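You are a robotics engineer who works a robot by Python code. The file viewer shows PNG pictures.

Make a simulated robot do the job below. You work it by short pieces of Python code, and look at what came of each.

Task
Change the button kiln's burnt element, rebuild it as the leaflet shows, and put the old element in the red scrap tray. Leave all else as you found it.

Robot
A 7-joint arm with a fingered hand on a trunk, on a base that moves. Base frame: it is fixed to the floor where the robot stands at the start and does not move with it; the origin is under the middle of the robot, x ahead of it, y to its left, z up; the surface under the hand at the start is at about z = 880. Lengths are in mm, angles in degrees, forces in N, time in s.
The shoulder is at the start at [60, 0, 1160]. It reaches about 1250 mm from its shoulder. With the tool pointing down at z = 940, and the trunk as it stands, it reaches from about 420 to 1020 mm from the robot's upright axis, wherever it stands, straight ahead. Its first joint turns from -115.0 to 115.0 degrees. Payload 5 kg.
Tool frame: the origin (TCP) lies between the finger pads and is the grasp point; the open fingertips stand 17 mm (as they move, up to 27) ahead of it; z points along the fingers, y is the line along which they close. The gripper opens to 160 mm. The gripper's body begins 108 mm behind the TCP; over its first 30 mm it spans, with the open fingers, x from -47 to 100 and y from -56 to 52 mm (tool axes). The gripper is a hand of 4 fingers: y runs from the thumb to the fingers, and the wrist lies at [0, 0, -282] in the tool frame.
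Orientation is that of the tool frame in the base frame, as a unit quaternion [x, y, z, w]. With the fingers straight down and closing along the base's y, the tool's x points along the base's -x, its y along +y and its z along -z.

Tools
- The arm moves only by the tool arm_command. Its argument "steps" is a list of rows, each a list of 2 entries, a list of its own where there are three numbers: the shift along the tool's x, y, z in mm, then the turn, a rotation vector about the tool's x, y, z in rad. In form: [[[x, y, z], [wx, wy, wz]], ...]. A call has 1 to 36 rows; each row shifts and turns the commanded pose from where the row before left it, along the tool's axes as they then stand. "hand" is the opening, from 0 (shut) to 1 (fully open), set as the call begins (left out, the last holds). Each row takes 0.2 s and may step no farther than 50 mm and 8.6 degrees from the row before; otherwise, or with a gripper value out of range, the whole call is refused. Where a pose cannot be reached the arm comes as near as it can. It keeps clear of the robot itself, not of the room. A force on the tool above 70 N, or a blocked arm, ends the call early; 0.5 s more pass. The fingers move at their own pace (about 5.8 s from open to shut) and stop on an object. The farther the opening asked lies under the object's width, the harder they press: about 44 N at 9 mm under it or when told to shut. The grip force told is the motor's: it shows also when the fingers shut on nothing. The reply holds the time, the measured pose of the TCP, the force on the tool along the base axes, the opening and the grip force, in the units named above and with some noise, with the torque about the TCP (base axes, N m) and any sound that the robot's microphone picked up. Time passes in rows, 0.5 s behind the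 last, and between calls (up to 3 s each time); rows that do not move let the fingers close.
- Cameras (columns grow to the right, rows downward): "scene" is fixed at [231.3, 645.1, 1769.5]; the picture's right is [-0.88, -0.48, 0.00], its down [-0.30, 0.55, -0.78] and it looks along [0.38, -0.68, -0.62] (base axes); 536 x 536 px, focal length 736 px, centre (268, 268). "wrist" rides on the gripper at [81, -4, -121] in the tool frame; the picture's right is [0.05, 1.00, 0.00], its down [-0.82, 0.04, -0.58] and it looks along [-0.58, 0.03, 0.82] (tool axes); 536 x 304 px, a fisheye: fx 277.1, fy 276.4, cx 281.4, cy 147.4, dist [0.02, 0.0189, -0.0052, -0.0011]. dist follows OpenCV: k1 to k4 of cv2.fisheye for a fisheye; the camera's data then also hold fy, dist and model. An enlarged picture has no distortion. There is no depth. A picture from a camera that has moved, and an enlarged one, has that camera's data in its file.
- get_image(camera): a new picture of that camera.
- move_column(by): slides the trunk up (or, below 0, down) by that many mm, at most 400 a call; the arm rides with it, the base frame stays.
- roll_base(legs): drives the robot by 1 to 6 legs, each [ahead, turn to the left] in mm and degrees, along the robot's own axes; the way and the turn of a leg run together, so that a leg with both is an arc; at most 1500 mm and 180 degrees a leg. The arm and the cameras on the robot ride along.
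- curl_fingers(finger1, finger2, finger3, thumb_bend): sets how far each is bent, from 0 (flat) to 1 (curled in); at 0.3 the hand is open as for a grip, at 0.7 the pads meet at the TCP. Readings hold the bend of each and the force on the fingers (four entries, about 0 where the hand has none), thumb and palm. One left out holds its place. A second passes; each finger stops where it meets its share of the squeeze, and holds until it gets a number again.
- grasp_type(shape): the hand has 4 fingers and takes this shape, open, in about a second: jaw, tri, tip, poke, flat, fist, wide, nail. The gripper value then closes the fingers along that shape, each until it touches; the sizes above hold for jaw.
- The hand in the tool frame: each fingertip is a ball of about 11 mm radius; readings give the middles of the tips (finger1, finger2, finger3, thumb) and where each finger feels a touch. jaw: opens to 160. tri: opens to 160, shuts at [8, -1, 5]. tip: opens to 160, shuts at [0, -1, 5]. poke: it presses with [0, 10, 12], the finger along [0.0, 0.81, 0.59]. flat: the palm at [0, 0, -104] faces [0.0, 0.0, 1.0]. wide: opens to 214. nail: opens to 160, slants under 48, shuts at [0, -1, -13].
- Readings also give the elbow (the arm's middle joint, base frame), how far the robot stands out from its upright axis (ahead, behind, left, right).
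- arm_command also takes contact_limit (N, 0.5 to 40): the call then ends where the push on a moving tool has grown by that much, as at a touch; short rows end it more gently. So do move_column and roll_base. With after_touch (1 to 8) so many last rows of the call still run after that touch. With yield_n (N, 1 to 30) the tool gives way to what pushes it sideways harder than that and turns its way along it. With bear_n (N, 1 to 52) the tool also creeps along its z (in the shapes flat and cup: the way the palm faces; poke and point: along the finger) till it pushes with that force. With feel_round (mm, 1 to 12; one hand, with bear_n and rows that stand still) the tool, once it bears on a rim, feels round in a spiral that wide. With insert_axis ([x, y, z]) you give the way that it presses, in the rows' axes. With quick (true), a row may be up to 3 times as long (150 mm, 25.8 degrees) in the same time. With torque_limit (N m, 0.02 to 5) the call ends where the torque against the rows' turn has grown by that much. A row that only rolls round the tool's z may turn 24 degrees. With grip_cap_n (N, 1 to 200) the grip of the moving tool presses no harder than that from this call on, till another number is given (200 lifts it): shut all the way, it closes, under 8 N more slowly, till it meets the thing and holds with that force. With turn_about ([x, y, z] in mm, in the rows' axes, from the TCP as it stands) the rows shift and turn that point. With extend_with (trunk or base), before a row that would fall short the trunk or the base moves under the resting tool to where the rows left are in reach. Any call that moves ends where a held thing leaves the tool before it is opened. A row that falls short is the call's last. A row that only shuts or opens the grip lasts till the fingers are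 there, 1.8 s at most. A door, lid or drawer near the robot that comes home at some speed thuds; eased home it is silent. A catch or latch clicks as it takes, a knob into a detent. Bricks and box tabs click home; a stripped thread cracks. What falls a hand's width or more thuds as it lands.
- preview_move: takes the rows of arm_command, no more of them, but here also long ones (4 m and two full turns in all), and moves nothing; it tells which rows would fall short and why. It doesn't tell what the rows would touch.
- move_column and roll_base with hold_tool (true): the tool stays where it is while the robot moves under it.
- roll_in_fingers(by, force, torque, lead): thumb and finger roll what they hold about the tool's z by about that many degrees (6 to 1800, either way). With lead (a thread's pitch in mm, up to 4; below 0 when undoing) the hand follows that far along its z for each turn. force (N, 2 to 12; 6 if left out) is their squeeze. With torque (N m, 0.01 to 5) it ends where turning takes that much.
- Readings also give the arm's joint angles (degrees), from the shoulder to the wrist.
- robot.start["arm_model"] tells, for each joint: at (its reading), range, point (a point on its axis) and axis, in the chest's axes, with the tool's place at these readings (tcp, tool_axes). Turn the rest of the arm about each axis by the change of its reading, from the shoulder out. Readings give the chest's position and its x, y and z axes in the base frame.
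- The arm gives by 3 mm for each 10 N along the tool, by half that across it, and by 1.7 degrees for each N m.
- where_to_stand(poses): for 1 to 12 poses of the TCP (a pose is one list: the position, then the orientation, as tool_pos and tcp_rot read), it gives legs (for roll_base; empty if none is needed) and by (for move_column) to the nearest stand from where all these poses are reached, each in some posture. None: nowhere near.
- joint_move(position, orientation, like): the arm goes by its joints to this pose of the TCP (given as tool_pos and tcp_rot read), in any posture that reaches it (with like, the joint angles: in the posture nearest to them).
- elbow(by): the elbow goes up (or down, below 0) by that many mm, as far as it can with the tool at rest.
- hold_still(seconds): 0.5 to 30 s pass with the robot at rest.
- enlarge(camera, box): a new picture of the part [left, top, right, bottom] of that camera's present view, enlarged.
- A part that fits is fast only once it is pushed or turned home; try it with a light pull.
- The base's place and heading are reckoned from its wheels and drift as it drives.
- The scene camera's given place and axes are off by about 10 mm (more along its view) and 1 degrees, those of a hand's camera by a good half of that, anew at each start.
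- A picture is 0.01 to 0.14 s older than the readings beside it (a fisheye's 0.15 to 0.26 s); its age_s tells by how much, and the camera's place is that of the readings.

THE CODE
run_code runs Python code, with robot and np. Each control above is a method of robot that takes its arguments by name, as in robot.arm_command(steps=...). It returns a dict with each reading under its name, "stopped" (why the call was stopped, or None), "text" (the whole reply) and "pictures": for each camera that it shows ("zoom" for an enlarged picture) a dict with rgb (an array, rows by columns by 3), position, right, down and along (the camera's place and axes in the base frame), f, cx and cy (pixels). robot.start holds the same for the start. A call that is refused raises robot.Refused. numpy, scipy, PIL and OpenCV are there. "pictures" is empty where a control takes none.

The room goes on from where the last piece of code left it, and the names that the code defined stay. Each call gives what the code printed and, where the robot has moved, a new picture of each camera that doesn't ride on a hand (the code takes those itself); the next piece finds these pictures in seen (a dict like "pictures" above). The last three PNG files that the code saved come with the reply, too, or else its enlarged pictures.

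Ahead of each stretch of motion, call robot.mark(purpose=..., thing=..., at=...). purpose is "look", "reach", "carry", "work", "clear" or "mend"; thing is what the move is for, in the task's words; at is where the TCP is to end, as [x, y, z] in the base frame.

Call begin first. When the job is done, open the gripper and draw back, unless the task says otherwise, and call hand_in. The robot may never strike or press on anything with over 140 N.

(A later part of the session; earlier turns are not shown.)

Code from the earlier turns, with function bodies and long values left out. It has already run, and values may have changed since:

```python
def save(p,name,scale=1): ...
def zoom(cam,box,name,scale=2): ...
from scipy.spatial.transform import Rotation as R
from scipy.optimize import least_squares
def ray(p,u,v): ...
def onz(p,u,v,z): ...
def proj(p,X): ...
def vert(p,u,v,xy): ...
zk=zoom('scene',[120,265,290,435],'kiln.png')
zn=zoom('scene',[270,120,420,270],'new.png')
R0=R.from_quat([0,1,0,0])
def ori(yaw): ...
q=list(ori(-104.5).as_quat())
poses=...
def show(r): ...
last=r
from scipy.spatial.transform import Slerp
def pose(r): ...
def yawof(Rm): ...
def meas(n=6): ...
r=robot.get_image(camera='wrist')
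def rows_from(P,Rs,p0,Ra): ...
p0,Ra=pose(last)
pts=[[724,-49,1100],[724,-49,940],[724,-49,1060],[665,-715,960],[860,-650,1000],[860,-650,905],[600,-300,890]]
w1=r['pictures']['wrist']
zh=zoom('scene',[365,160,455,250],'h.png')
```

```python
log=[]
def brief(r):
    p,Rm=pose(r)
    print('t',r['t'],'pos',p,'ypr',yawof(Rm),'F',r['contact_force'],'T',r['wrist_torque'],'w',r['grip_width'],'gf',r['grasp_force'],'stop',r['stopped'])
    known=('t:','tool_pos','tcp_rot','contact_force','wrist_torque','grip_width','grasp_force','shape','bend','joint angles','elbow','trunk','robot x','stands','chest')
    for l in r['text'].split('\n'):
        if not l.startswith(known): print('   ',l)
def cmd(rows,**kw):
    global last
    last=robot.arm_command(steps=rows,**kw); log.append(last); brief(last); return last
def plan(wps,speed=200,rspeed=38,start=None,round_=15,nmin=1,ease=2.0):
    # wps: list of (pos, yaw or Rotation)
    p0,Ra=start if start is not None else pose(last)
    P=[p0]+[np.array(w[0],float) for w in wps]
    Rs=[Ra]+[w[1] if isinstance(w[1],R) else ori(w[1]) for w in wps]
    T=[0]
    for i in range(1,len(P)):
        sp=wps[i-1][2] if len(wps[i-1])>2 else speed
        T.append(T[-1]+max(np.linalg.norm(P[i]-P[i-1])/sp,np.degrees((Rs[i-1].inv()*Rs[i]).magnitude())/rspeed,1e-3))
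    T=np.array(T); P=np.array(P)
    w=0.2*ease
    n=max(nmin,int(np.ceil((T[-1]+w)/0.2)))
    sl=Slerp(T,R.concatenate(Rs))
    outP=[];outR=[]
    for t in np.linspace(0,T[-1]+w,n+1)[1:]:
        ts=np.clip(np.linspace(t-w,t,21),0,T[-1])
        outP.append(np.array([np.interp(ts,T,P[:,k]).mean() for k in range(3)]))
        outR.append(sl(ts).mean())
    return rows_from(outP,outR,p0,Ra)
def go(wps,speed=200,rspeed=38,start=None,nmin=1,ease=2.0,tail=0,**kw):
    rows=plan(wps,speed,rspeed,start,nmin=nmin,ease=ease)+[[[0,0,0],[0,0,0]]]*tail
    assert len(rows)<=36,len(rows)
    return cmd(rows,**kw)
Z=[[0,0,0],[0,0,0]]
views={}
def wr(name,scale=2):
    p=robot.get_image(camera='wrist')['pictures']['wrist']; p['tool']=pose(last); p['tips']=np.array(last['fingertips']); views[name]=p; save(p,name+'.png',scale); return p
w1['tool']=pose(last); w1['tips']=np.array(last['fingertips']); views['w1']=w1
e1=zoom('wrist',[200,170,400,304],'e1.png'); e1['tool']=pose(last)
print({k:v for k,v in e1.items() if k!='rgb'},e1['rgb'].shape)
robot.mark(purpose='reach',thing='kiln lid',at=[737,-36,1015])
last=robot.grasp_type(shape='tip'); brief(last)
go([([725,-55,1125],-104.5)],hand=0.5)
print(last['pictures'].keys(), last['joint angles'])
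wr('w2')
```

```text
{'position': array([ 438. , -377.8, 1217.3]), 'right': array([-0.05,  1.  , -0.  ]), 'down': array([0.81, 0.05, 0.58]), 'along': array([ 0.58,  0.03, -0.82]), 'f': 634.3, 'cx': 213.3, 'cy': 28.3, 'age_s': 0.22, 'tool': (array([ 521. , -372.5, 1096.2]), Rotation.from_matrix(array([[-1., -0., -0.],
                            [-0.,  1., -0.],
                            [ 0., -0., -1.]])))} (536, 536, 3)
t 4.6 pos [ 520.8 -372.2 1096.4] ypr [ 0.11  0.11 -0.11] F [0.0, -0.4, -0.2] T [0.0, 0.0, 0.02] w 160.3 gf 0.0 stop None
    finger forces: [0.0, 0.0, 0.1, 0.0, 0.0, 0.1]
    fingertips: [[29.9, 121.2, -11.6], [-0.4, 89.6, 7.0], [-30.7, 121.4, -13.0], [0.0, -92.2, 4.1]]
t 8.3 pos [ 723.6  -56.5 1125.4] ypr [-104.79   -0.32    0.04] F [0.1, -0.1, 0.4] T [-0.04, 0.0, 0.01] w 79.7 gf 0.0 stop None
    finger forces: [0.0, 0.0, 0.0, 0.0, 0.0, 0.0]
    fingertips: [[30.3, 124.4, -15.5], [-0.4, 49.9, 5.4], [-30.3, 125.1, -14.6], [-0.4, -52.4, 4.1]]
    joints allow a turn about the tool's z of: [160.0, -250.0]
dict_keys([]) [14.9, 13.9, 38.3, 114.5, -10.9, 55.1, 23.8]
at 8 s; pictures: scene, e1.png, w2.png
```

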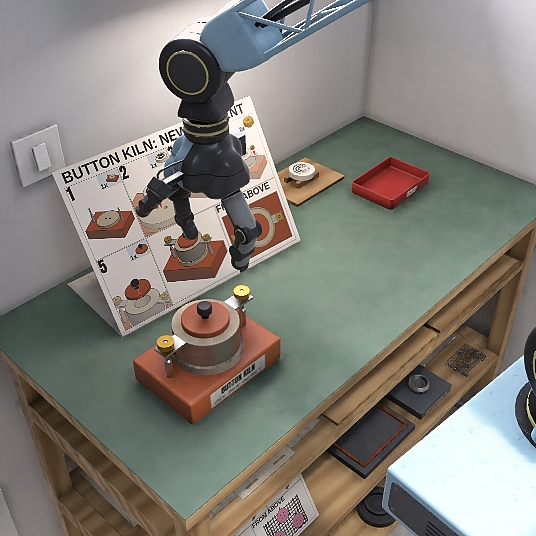

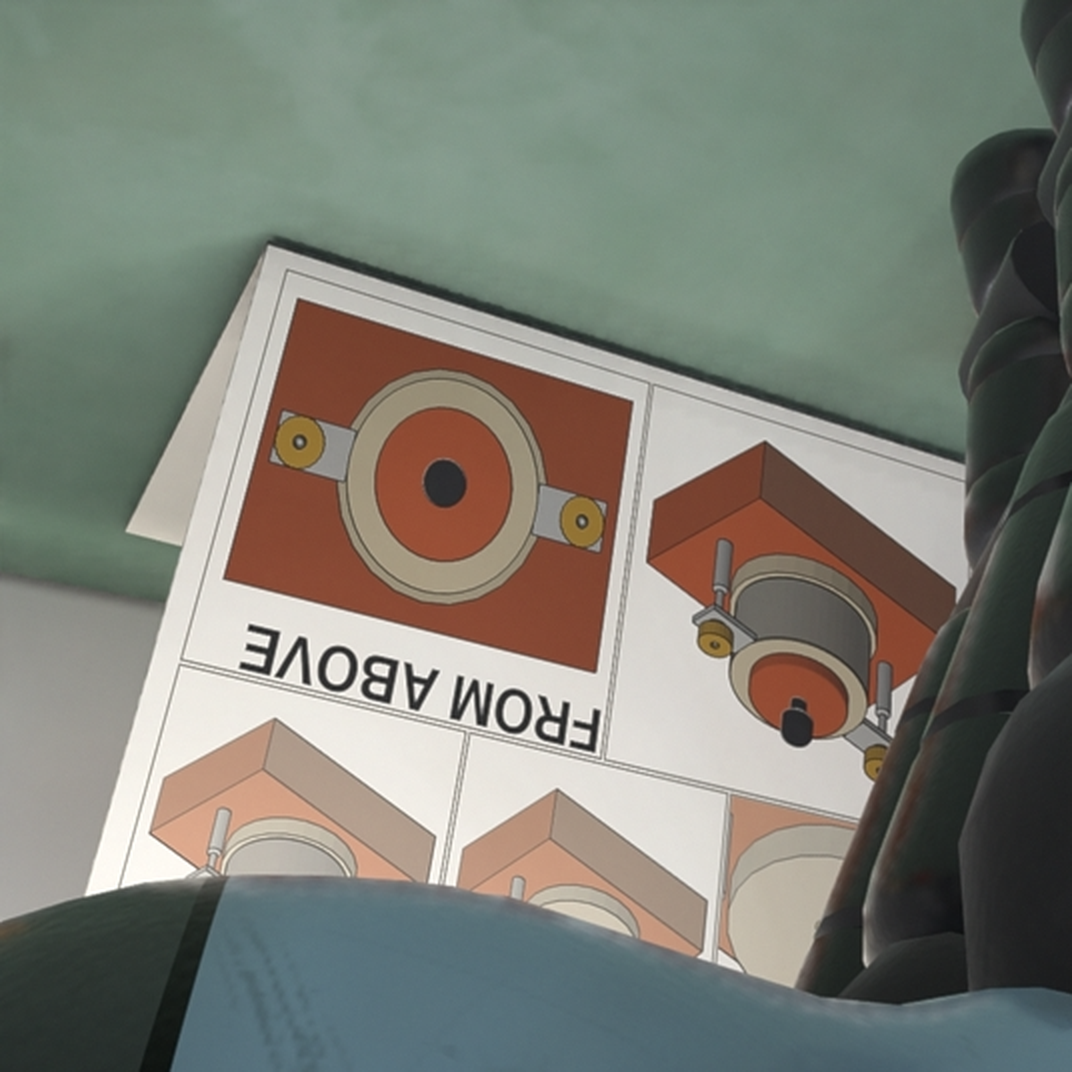

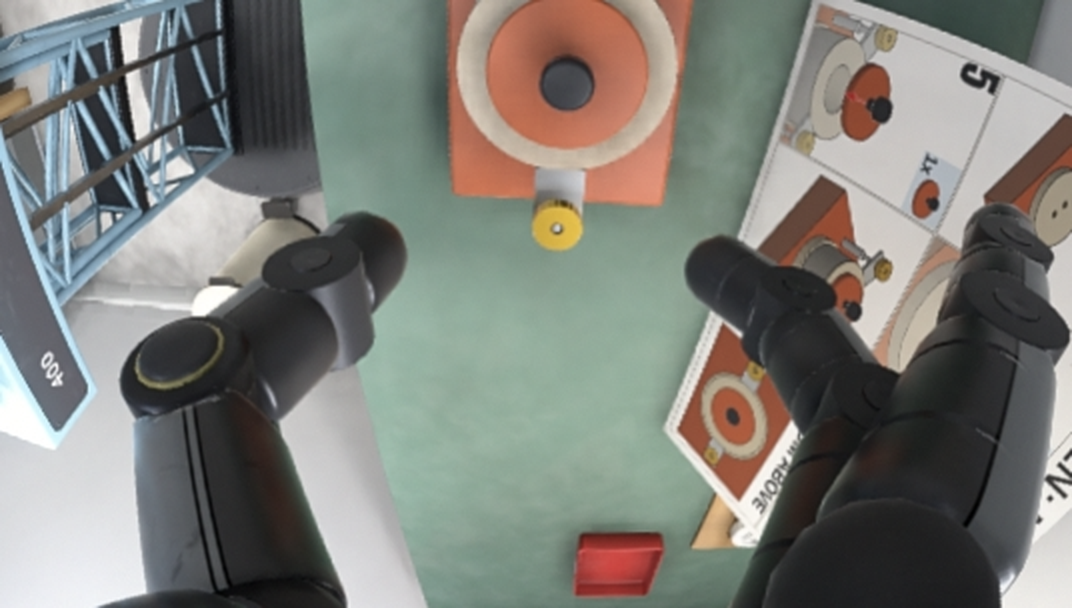

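```python
np.set_printoptions(precision=3)
for i in range(4):
    p=robot.get_image(camera='wrist')['pictures']['wrist']; print(p['position'],p['right'].tolist(),p['along'].tolist())
def zw(box,name,scale=2):
    p=zoom('wrist',box,name+'.png',scale); p['tool']=pose(last); p['tips']=np.array(last['fingertips']); views[name]=p; return p
views['e1']=e1
e2=zw([210,0,355,145],'e2'); e3=zw([275,160,420,304],'e3')
for p in (e1,e2,e3,w1,views['w2']):
    t,Rm=p['tool']; print(Rm.inv().apply(p['position']-t),Rm.inv().apply(p['right']),Rm.inv().apply(p['along']),p['f'],p['cx'],p['cy'])
s1=zoom('scene',[200,145,440,385],'s1.png')
```

```text
[ 740.9   23.3 1246.1] [0.9789, -0.2042, 0.0002] [-0.119, -0.5711, -0.8123]
[ 740.9   23.3 1246.1] [0.9789, -0.2042, 0.0002] [-0.119, -0.5711, -0.8123]
[ 740.9   23.3 1246.1] [0.9789, -0.2042, 0.0002] [-0.119, -0.5711, -0.8123]
[ 740.9   23.3 1246.1] [0.9789, -0.2042, 0.0002] [-0.119, -0.5711, -0.8123]
[  83.253   -5.376 -120.923] [0.052 0.999 0.001] [-0.579  0.03   0.815] 634.3 213.3 28.3
[  80.894   -3.56  -121.158] [0.053 0.999 0.   ] [-0.578  0.03   0.816] 906.8 263.5 543.6
[  80.894   -3.56  -121.158] [0.053 0.999 0.   ] [-0.578  0.03   0.816] 831.4 25.3 -38.0
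[  83.253   -5.376 -120.923] [0.052 0.999 0.001] [-0.579  0.03   0.815] 277.1 281.4 147.4
[  80.894   -3.56  -121.158] [0.053 0.999 0.   ] [-0.578  0.03   0.816] 277.1 281.4 147.4
at 8 s; pictures: e2.png, e3.png, s1.png
```

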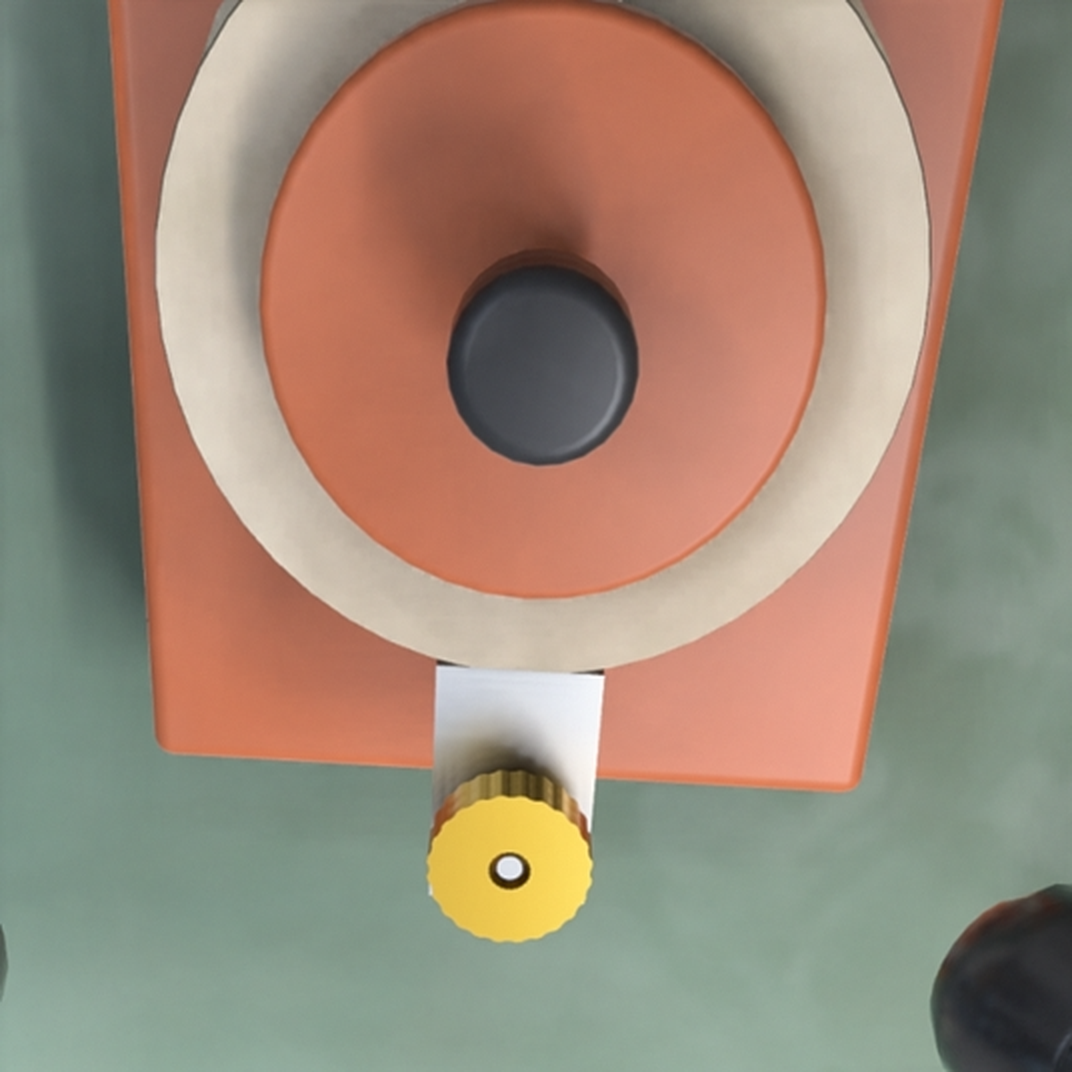

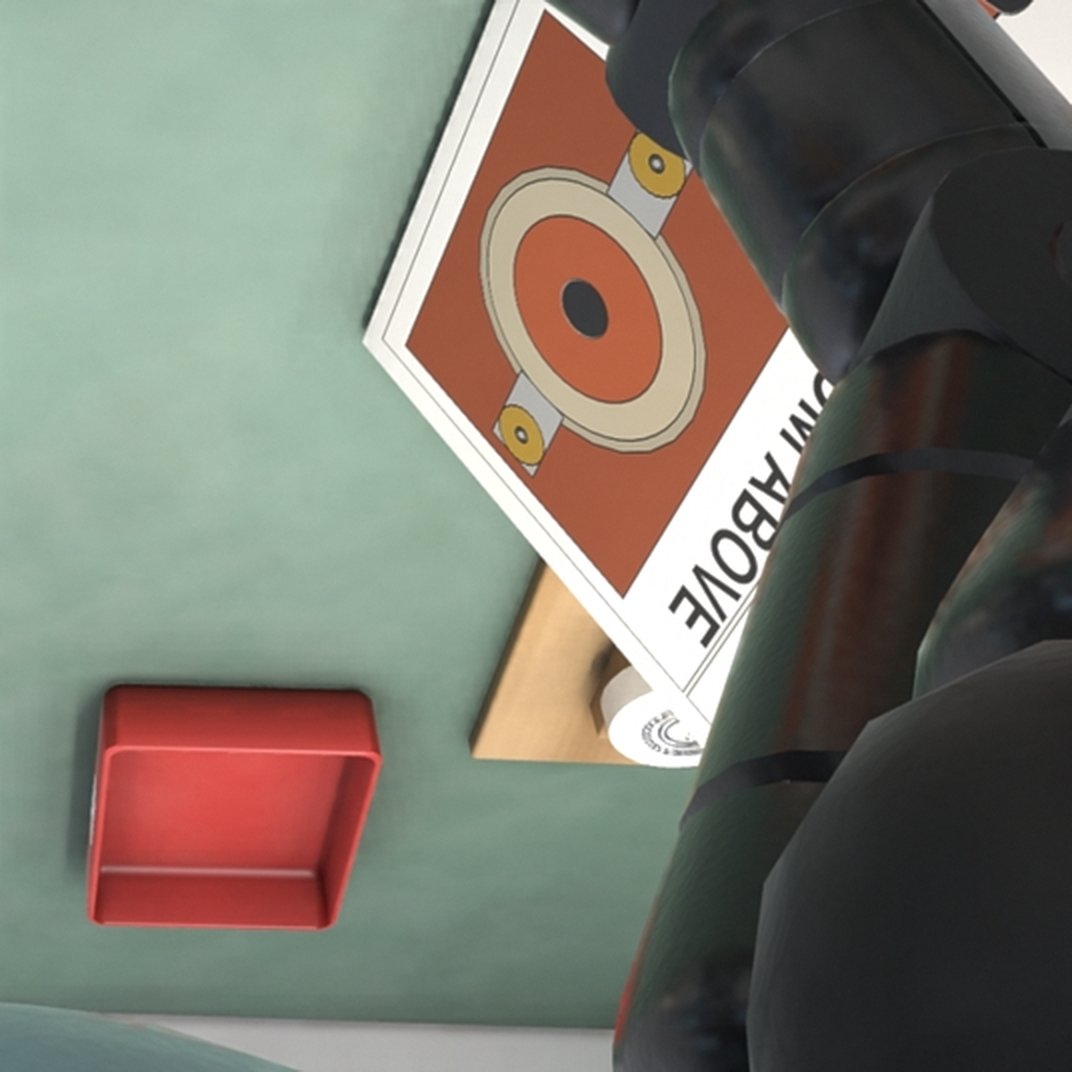

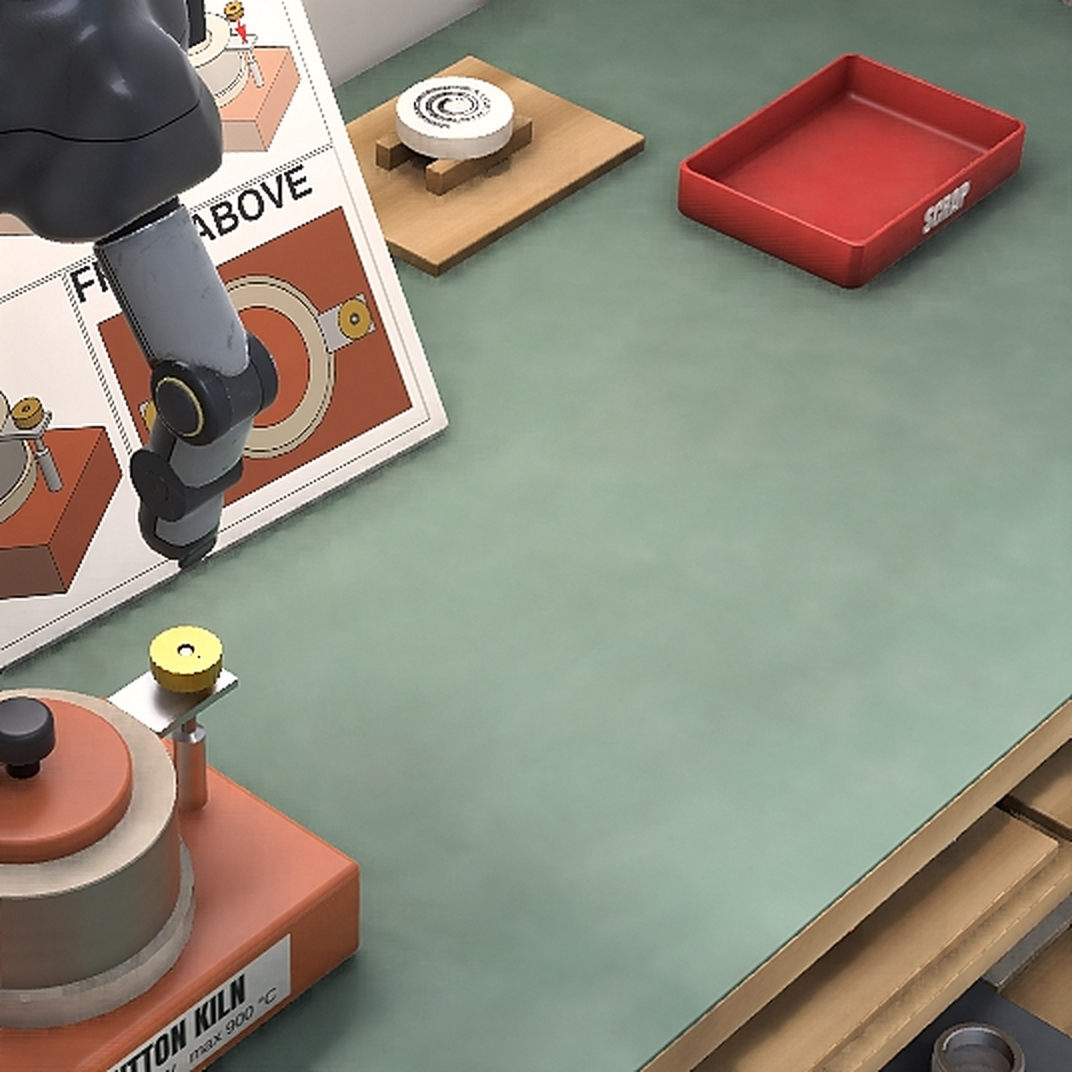

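```python
views['leaf']=robot.enlarge(camera='scene',box=[50,90,310,350])['pictures']['zoom']
views.update(zk=zk,zn=zn,s1=s1,zh=zh)
obs=[] # (view, point, u2, v2, sigma2)
def add(pt,sig=1.5,**kw):
    for k,(u,v) in kw.items(): obs.append((k,pt,u,v,sig))
add('A',leaf=(999,603),e1=(298,298),e3=(406,345),s1=(412,408))
add('B',leaf=(934,416),e1=(223,579),e3=(623,598),s1=(342,207))
add('C',leaf=(782,720),e1=(632,401),e3=(545,11))
add('D',leaf=(708,524),e1=(597,673),s1=(97,323))
add('N1',leaf=(945,521),e1=(300,442),e3=(521,435),s1=(354,319))
add('N2',leaf=(766,611),e1=(582,522),e3=(657,164))
add('nutB',zk=(767,160),e2=(510,870),s1=(186,650),leaf=(790,827))
add('knob',3,zk=(532,255),e2=(542,371))
add('bc',4,zk=(1014,462),e2=(157,753))
add('board',3,zn=(533,400),e3=(473,758))
t,Rm=w1['tool']
fixed=[('zh',t+Rm.apply(w1['tips'][i]),uv,15) for i,uv in enumerate([(635,825),(417,762),(203,700)])]
toolobs=[('w1',w1['tips'][i],uv,6) for i,uv in enumerate([(868,187),(837,277),(808,350),(252,243)])]+[('w2',views['w2']['tips'][1],(720,270),6),('w2',views['w2']['tips'][3],(371,250),6)]
t,Rm=e2['tool']
Mc=Rm.inv().as_matrix()@np.array([e2['right'],e2['down'],e2['along']]).T  # cam axes in tool
Mc=R.from_matrix(Mc).as_matrix(); Cc=np.array([81,-4,-121.])
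def camM(p): return np.array([p['right'],p['down'],p['along']],float).T
def isw(p): return abs(p['position'][2]-1769.5)>1
def corr(p,x=None,dv=None):
    x=CAL if x is None else x
    c=x[6:12] if isw(p) else x[:6]
    M=camM(p); q=dict(p)
    if dv is not None: c=c+dv
    q['position']=np.array(p['position'])+M@c[:3]
    M2=M@R.from_rotvec(np.radians(c[3:])).as_matrix()
    q['right'],q['down'],q['along']=M2.T
    return q
def toolcam(p,x=None):
    q=dict(p); q['position']=Cc; q['right'],q['down'],q['along']=Mc.T
    return corr(q,x)
def tri(rs):
    A=np.zeros((3,3));b=np.zeros(3)
    for o,d in rs:
        M=np.eye(3)-np.outer(d,d);A+=M;b+=M@o
    return np.linalg.lstsq(A,b,rcond=None)[0]
CAL=np.zeros(12); priors=[]
def BA(verbose=True):
    global CAL,PT
    names=sorted({o[1] for o in obs})
    keys=sorted({tuple(views[o[0]]['position']) for o in obs if isw(views[o[0]])})
    X0=[tri([ray(corr(views[o[0]]),o[2]/2,o[3]/2) for o in obs if o[1]==n]) for n in names]
    nk=len(keys)
    def res(x):
        r=[x[:3]/10,x[3:6]/1,x[6:9]/4,x[9:12]/0.6]
        dv=x[12:12+6*nk].reshape(-1,6); X=x[12+6*nk:].reshape(-1,3)
        r.append((dv/np.array([.5,.5,.5,.1,.1,.1])).ravel())
        cams={}
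        for v,n,u,w_,s in obs:
            if v not in cams:
                p=views[v]; cams[v]=corr(p,x,dv[keys.index(tuple(p['position']))] if isw(p) else None)
            r.append((proj(cams[v],X[names.index(n)])[0]*2-[u,w_])/s)
        for v,P,uv,s in fixed: r.append((proj(corr(views[v],x),P)[0]*2-uv)/s)
        for v,P,uv,s in toolobs: r.append((proj(toolcam(views[v],x),P)[0]*2-uv)/s)
        D=dict(zip(names,X))
        for f in priors: r.append(np.atleast_1d(f(D)))
        return np.concatenate(r)
    sol=least_squares(res,np.concatenate([CAL,np.zeros(6*nk),np.ravel(X0)]))
    sd=np.sqrt(np.diag(np.linalg.inv(sol.jac.T@sol.jac)))
    CAL=sol.x[:12]; PT=dict(zip(names,sol.x[12+6*nk:].reshape(-1,3)))
    print('cost',sol.cost,'n',len(sol.fun)-len(sol.x),'max',np.abs(sol.fun).max(),np.abs(sol.fun).argmax());print('CAL',CAL);print('sd',sd[:12])
    for n,s in zip(names,sd[12+6*nk:].reshape(-1,3)): print(n,PT[n],s)
    return sol
np.set_printoptions(precision=2)
sol=BA(); print(sol.fun[-18:])
```

```text
cost 6.6390955564020855 n 50 max 1.3816728808140015 8
CAL [-10.15   8.65   3.35   0.17  -0.3    0.2    2.69   4.25  -5.53   0.28   0.14  -0.63]
sd [5.69 5.14 4.82 0.25 0.26 0.27 1.25 1.01 1.48 0.24 0.21 0.27]
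A [ 771.97 -401.92  902.48] [1.32 1.25 2.33]
B [ 816.53 -418.48  985.12] [1.41 1.35 2.02]
C [ 818.02 -274.33  902.65] [1.11 1.23 2.25]
D [ 862.41 -290.09  985.96] [1.29 1.42 2.1 ]
N1 [ 798.7  -397.27  944.06] [1.32 1.27 2.14]
N2 [ 836.05 -294.77  944.12] [1.13 1.31 2.08]
bc [ 642.38 -111.16  928.95] [1.17 1.6  2.4 ]
board [ 781.42 -675.65  891.9 ] [2.65 5.38 4.37]
knob [ 733.15  -33.48 1021.59] [1.05 1.28 2.28]
nutB [ 713.3  -110.52 1002.22] [0.85 1.33 1.88]
[-0.07  0.17  0.03  0.11 -0.14 -0.04  0.08  0.09  0.21 -0.37  0.64  0.14 -0.21  0.47  0.42 -0.14 -0.19  0.36]
at 8 s; pictures: 032_zoom.png
```

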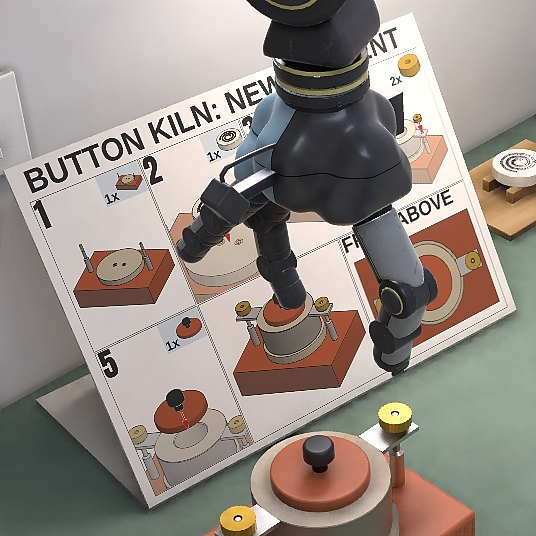

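```python
YAW=-104.5
ux=ori(YAW).apply([1,0,0]); uy=ori(YAW).apply([0,1,0]); up=np.array([0,0,1.])
tgt=np.array([733.2,-33.5,1019.5])+1.2*uy
robot.mark(purpose='reach',thing='kiln lid',at=tgt.tolist())
go([(tgt+45*up,YAW),(tgt,YAW,70)],speed=120,hand=0.27)
wr('w3'); e4=zw([205,60,355,210],'e4'); s2=zoom('scene',[150,250,270,370],'s2.png')
```

```text
t 10.4 pos [ 733.9  -32.8 1020.4] ypr [-104.13    0.27    0.21] F [-0.4, 0.3, -0.1] T [0.02, -0.01, 0.0] w 43.8 gf 0.1 stop None
    finger forces: [0.0, 0.0, 0.1, 0.0, 0.1, 0.0]
    fingertips: [[30.0, 123.5, -12.4], [0.4, 31.9, 6.1], [-29.8, 122.2, -11.9], [0.3, -33.8, 4.4]]
    joints allow a turn about the tool's z of: [210.0, -250.0]
at 10 s; pictures: scene, w3.png, e4.png, s2.png
```

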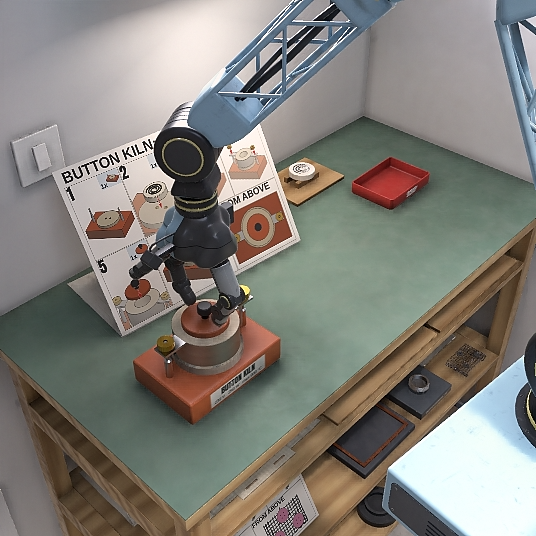

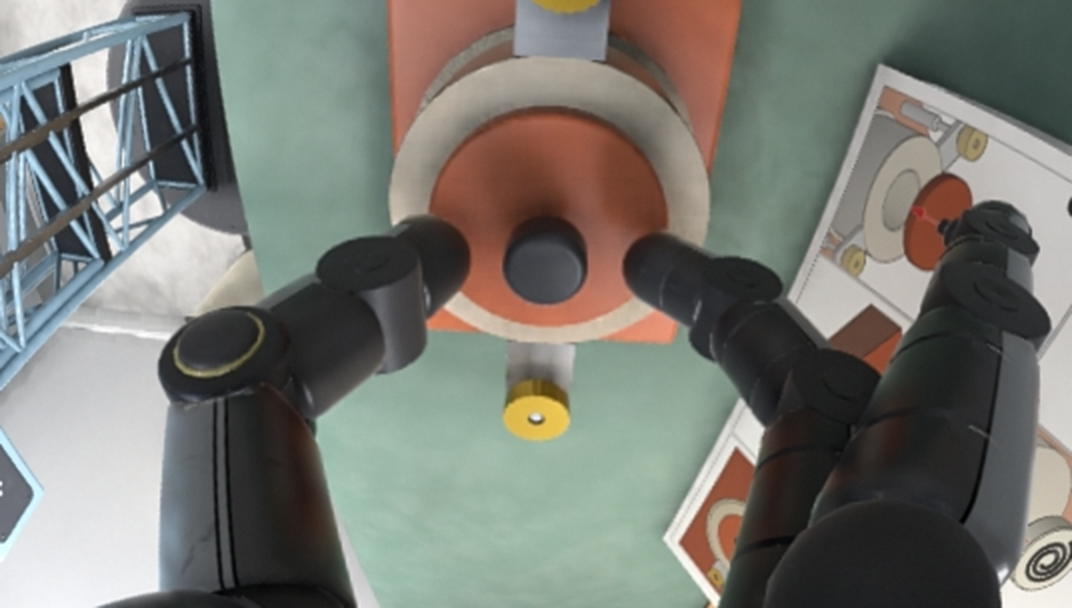

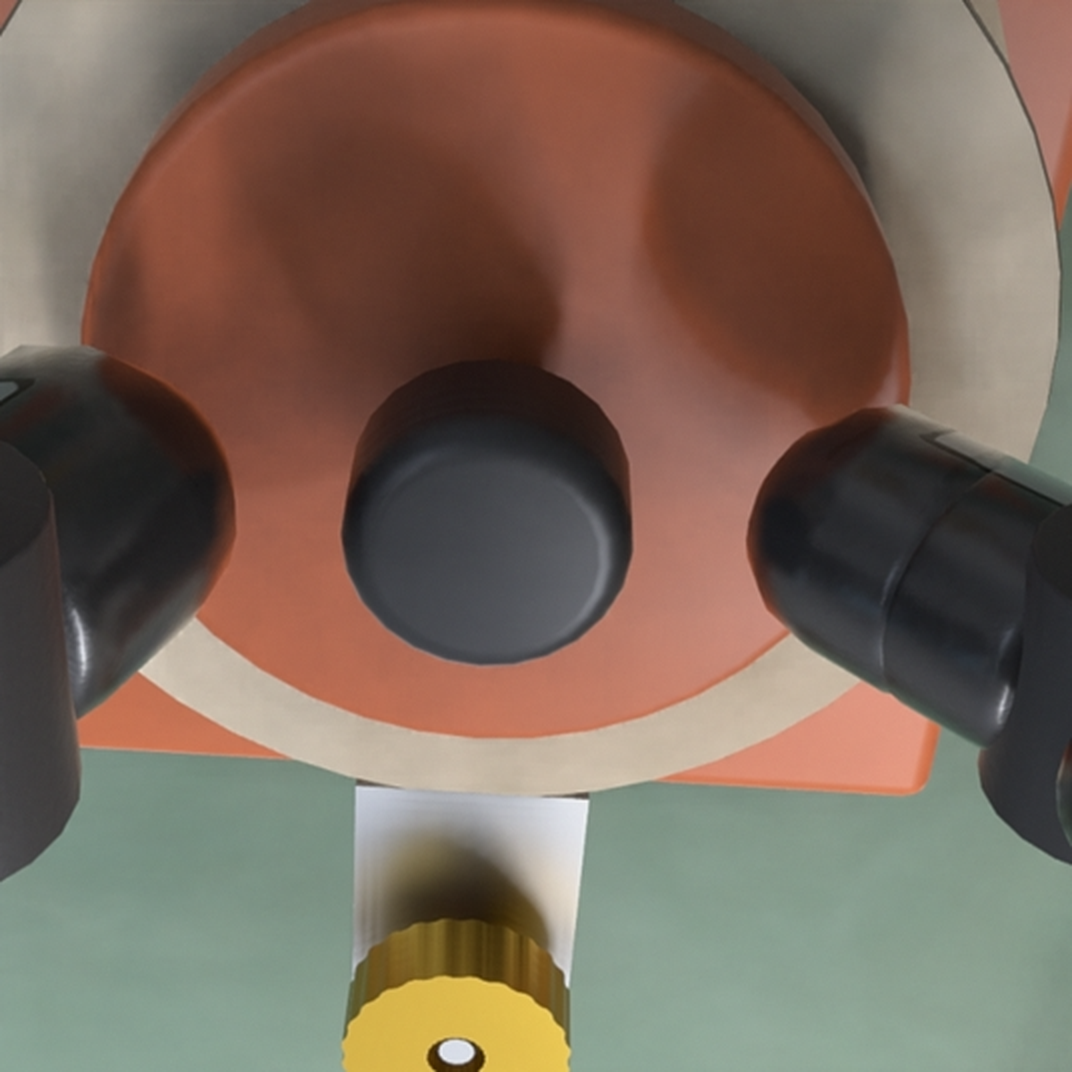

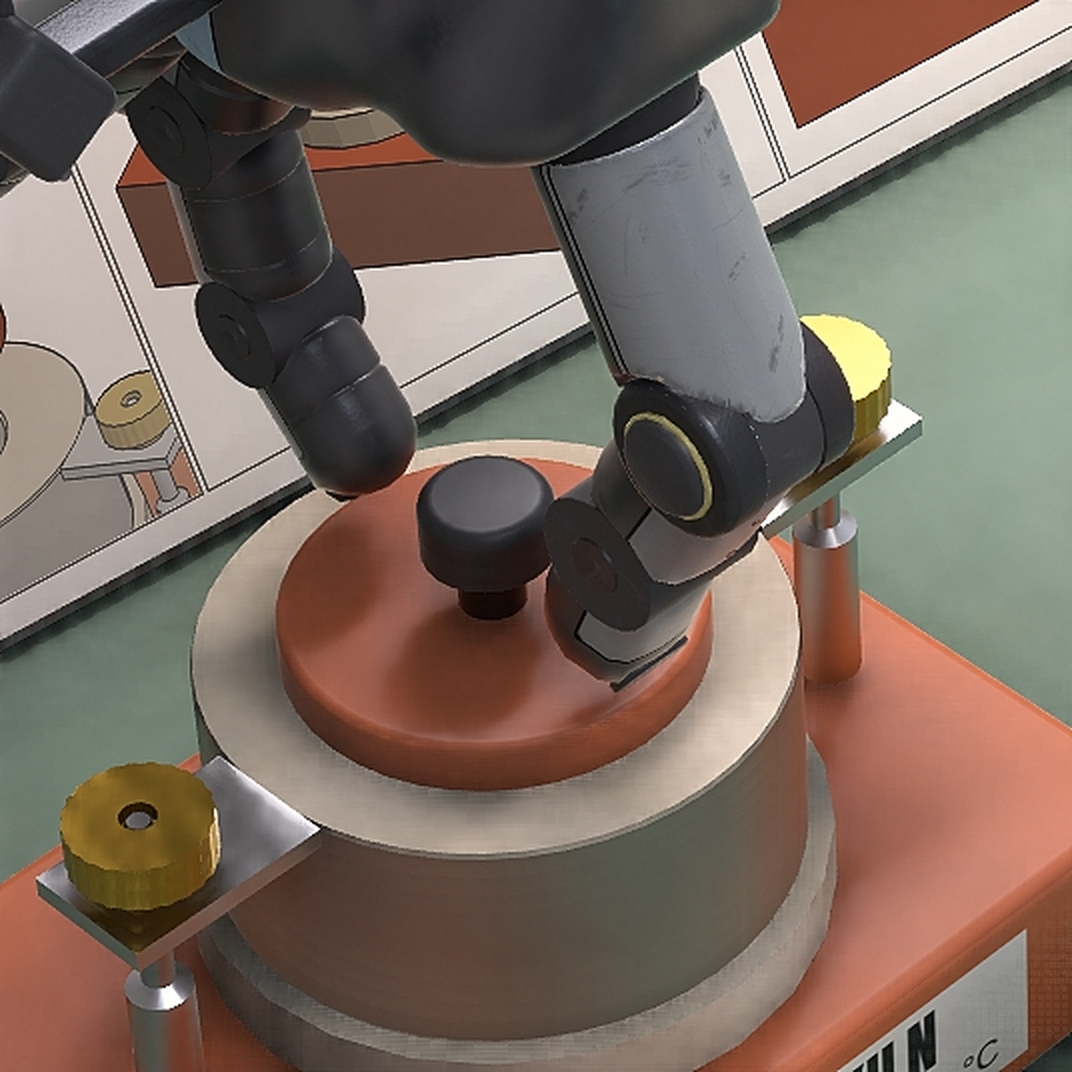

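```python
views['s2']=s2
e5=zw([215,0,345,20],'e5')
K=np.array([733.2,-33.5,0])
def kp(a,b,z): return K+a*ux+b*uy+z*up
lid_pick=pose(last)
cmd([Z]*4,hand=0.0,grip_cap_n=15)
```

```text
t 13.2 pos [ 733.8  -32.6 1020. ] ypr [-104.13    0.27    0.21] F [-1.1, 0.0, 0.3] T [0.0, 0.0, 0.0] w 19.7 gf 15.3 stop None
    mean force: [-0.12, -0.04, -0.05]
    finger forces: [0.0, 12.6, 0.0, 0.1, 12.8, 0.0]
    fingertips: [[30.0, 101.8, 1.5], [0.1, 18.3, 6.1], [-30.4, 104.9, -0.8], [-0.9, -21.5, 3.0]]
    touch: [-, [-0.8, 10.9, 6.5], -, [-0.9, -10.6, 5.4]]
    joints allow a turn about the tool's z of: [210.0, -250.0]
at 13 s; pictures: scene, e5.png
```

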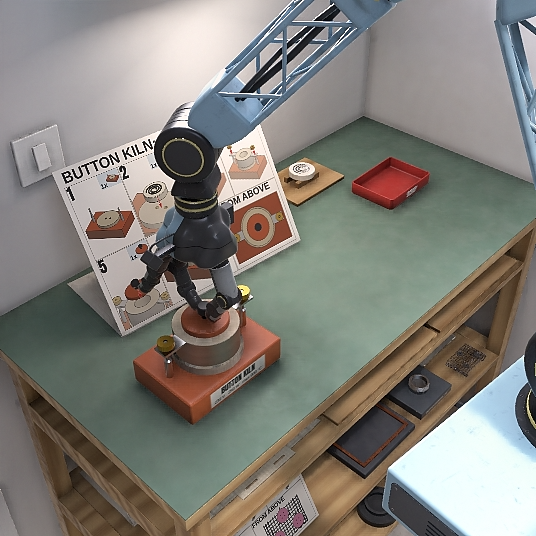

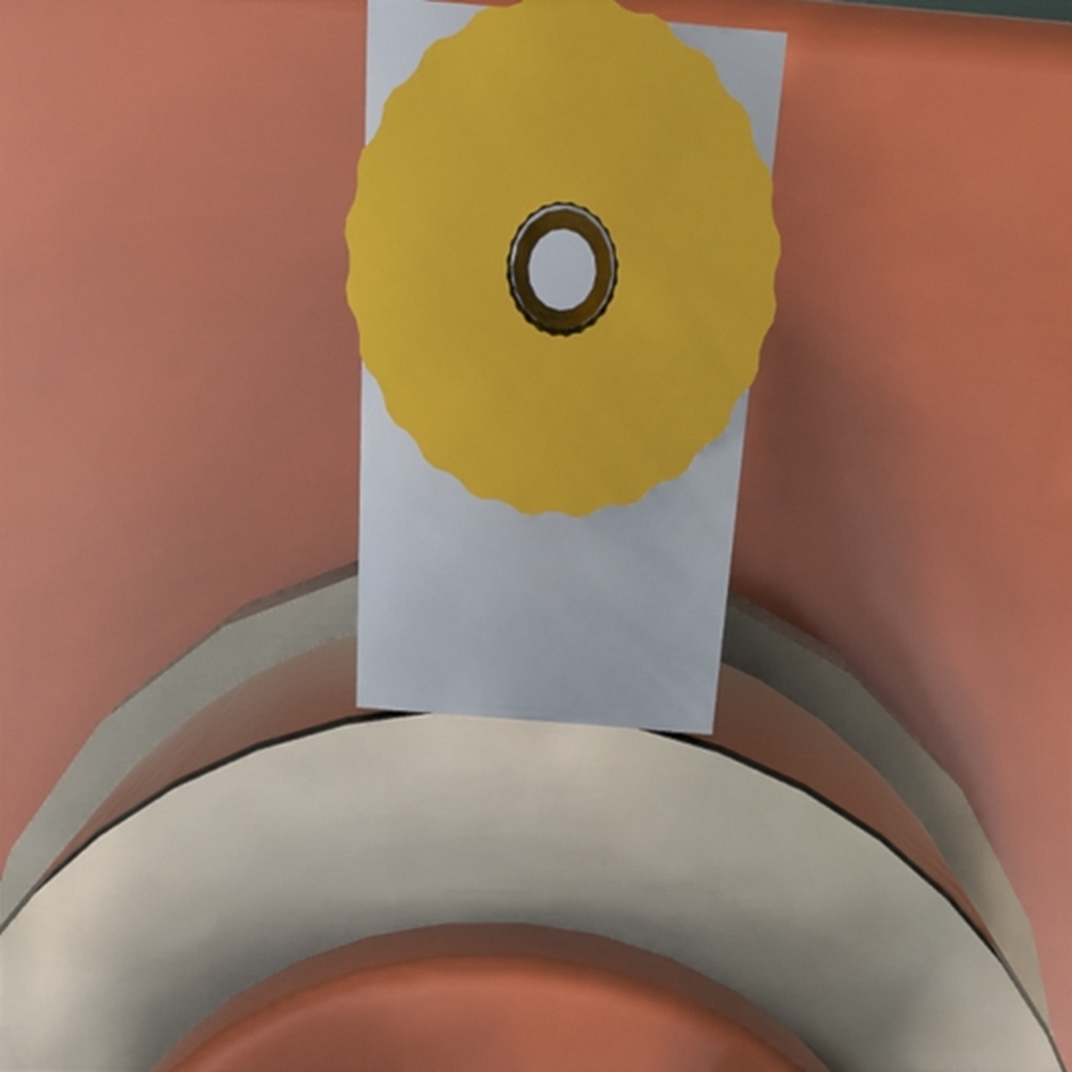

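```python
add('nutB',e4=(456,1057))
add('knob',3,e4=(487,552),s2=(484,496))
add('nutA',zk=(287,482),s2=(138,816),leaf=(476,1037)); add('nutA',2,e5=(563,269))
add('eB1',e2=(437,666),e4=(356,786),zk=(728,276)); add('eB2',e2=(604,675),e4=(588,799),zk=(657,232))
add('eA1',e5=(357,707),zk=(415,489),s2=(321,828)); add('eA2',e5=(713,733),zk=(344,438),s2=(220,756))
priors.append(lambda D:(D['nutA'][2]-D['nutB'][2])/0.3)
priors.append(lambda D:np.array([D['eA1'][2]-D['eB1'][2],D['eA2'][2]-D['eB2'][2],D['eA1'][2]-D['eA2'][2]])/0.3)
sol=BA()
print(np.linalg.norm(PT['nutA']-PT['nutB']),np.degrees(np.arctan2(*(PT['nutA']-PT['nutB'])[:2])))
lid_park=kp(-385,-115,917)
robot.mark(purpose='carry',thing='kiln lid',at=lid_park.tolist())
p0,_=pose(last)
go([(p0+25*up,YAW,70),(p0+55*up-10*ux,YAW,150),(kp(-150,-45,1065),YAW),(kp(-375,-112,975),YAW),(kp(-385,-115,933),YAW,120)],speed=220)
wr('w4'); s3=zoom('scene',[380,220,500,340],'s3.png')
```

```text
cost 9.67246174198153 n 77 max 1.364739231148681 11
CAL [-8.06  7.61  3.29  0.11 -0.39  0.09  2.81  4.21 -5.35  0.27  0.17 -0.82]
sd [5.07 4.03 4.01 0.2  0.24 0.2  1.17 0.9  1.4  0.2  0.19 0.23]
A [ 771.92 -401.12  902.5 ] [1.18 1.16 1.99]
B [ 816.6  -417.48  985.06] [1.26 1.21 1.77]
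C [ 817.59 -273.51  902.63] [0.9  1.12 1.99]
D [ 862.05 -289.06  985.92] [1.08 1.26 1.89]
N1 [ 798.66 -396.36  944.04] [1.18 1.17 1.86]
N2 [ 835.71 -293.84  944.08] [0.94 1.18 1.86]
bc [ 641.76 -111.01  929.13] [0.99 1.45 2.2 ]
board [ 781.95 -674.51  891.8 ] [2.5  5.1  3.82]
eA1 [732.9   20.1  988.57] [1.   1.05 1.43]
eA2 [757.92  13.72 988.47] [1.   1.05 1.45]
eB1 [707.1  -80.69 988.56] [0.76 1.01 1.43]
eB2 [731.94 -87.08 988.4 ] [0.76 1.01 1.45]
knob [ 732.49  -33.15 1021.53] [0.87 1.05 1.46]
nutA [ 752.15   43.35 1002.16] [1.08 1.09 1.42]
nutB [ 712.75 -110.26 1002.22] [0.71 1.02 1.4 ]
158.5806414762005 14.385959736353499
t 16.8 pos [ 525.2 -376.2  933.4] ypr [-104.63    0.12   -0.34] F [0.5, -1.2, -1.5] T [0.01, 0.03, 0.0] w 19.7 gf 15.2 stop None
    finger forces: [0.1, 12.5, 0.1, 0.0, 12.6, 0.0]
    fingertips: [[30.0, 101.8, 1.5], [0.1, 18.3, 6.1], [-29.9, 98.3, 3.6], [-0.9, -21.5, 3.0]]
    touch: [-, [-1.2, 10.2, 5.6], -, [-0.5, -11.4, 5.1]]
    joints allow a turn about the tool's z of: [260.0, -200.0]
at 17 s; pictures: scene, w4.png, s3.png
```

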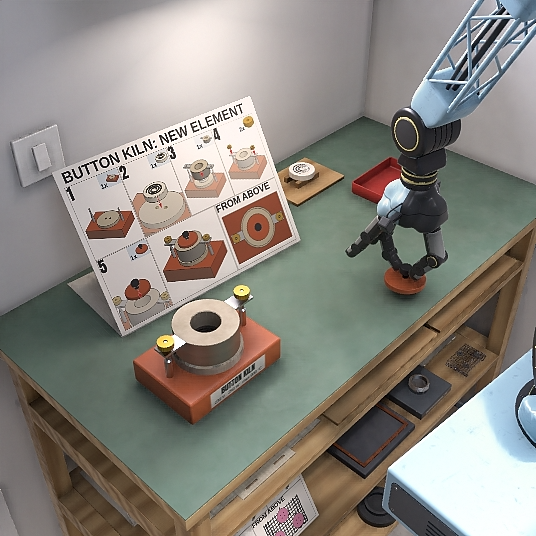

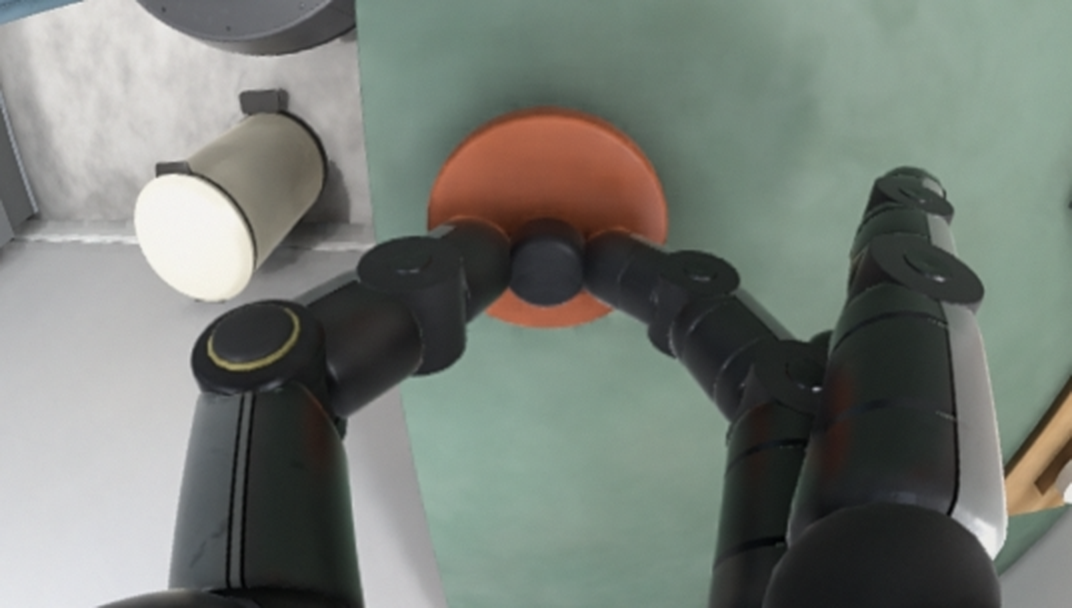

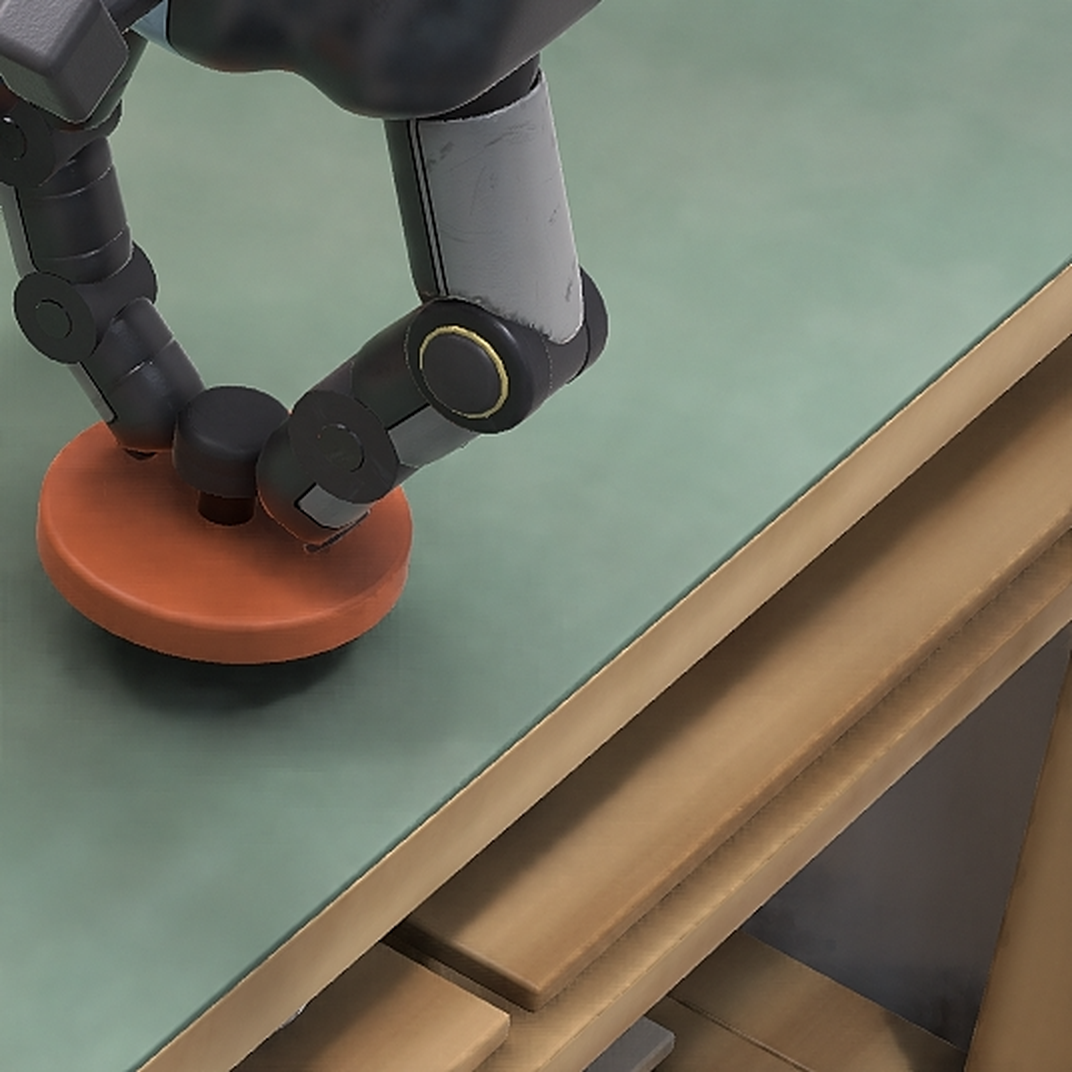

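```python
def down(d,step=2.0,**kw):
    n=int(np.ceil(abs(d)/step)); return cmd([[[0,0,d/n],[0,0,0]]]*n,**kw)
down(24,2.0,contact_limit=3)
```

```text
t 19.1 pos [ 525.8 -378.1  919.1] ypr [-104.63    0.05   -0.25] F [-0.3, -0.4, 1.5] T [0.0, 0.01, -0.02] w 19.7 gf 15.1 stop stopped in row 9: the force on the tool changed by as much as was asked; the commanded pose now lies on the row's line, as far along as the tool got
    finger forces: [0.1, 12.7, 0.0, 0.0, 12.9, 0.0]
    fingertips: [[30.0, 101.8, 1.5], [0.1, 18.3, 6.1], [-29.9, 98.3, 3.6], [-0.9, -21.5, 3.0]]
    touch: [-, [-1.2, 11.1, 5.8], -, [-1.0, -11.0, 5.5]]
    joints allow a turn about the tool's z of: [260.0, -200.0]
    stopped in row 9: the force on the tool changed by as much as was asked; the commanded pose now lies on the row's line, as far along as the tool got
at 19 s; pictures: scene
```

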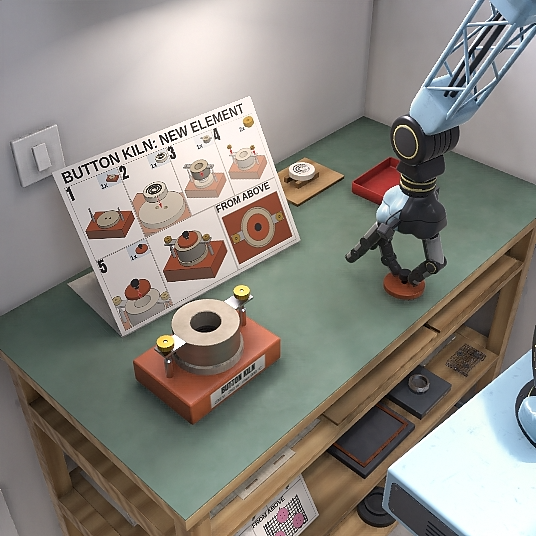

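```python
def mul(A,B): return (A[0]+A[1].apply(B[0]),A[1]*B[1])
def inv(A): return (-A[1].inv().apply(A[0]),A[1].inv())
def camtool(p):
    Rm=R.from_matrix(camM(p)@Mc.T); return (np.array(p['position'])-Rm.apply(Cc),Rm)
m0=(np.array([520.8,-372.2,1096.4]),w1['tool'][1])
T0=m0
T1=(np.array([725,-55,1125.]),ori(YAW))
T2=mul(T1,mul(inv(pose(log[0])),(tgt,ori(YAW))))
T3=mul(T2,mul(inv(pose(log[2])),(kp(-385,-115,933),ori(YAW))))
T4=mul(T3,(np.array([0,0,14.3]),R.identity()))
w5=wr('w5')
for T,m,c in [(T0,m0,w1),(T1,pose(log[0]),e2),(T2,pose(log[1]),e4),(T3,pose(log[3]),views['w4']),(T4,pose(log[4]),w5)]:
    c=camtool(c)
    print(T[0],yawof(T[1]),'| meas',m[0]-T[0],np.degrees((m[1]*T[1].inv()).as_rotvec()),'| cam',c[0]-T[0],np.degrees((c[1]*T[1].inv()).as_rotvec()))
print(sol.x[12:30].reshape(-1,6))
```

```text
[ 520.8 -372.2 1096.4] [ 0.11  0.11 -0.11] | meas [0. 0. 0.] [0. 0. 0.] | cam [-1.92 -1.73 -0.18] [-0.02 -0.06 -0.01]
[ 725.  -55. 1125.] [-104.5    0.     0. ] | meas [-1.4 -1.5  0.4] [-0.32  0.04 -0.29] | cam [-1.   -1.71  0.56] [-0.32  0.04 -0.29]
[ 735.72  -31.65 1019.24] [-104.21    0.32   -0.04] | meas [-1.82 -1.15  1.16] [-0.11 -0.23  0.08] | cam [-2.37 -0.86  0.69] [ 0.14 -0.1  -0.03]
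[ 526.57 -376.05  932.41] [-104.58    0.05   -0.25] | meas [-1.37 -0.15  0.99] [ 0.09  0.07 -0.06] | cam [-1.94 -0.67 -0.49] [ 0.14  0.01 -0.18]
[ 526.52 -376.02  918.11] [-104.58    0.05   -0.25] | meas [-0.72 -2.08  0.99] [ 0.   -0.   -0.06] | cam [-2.17 -1.44  1.67] [-0.06 -0.04 -0.11]
[[-0.    0.   -0.01 -0.01  0.    0.02]
 [-0.44 -0.18 -0.11  0.04 -0.06 -0.03]
 [ 0.43  0.14  0.12 -0.01  0.06 -0.01]]
at 19 s; pictures: w5.png
```

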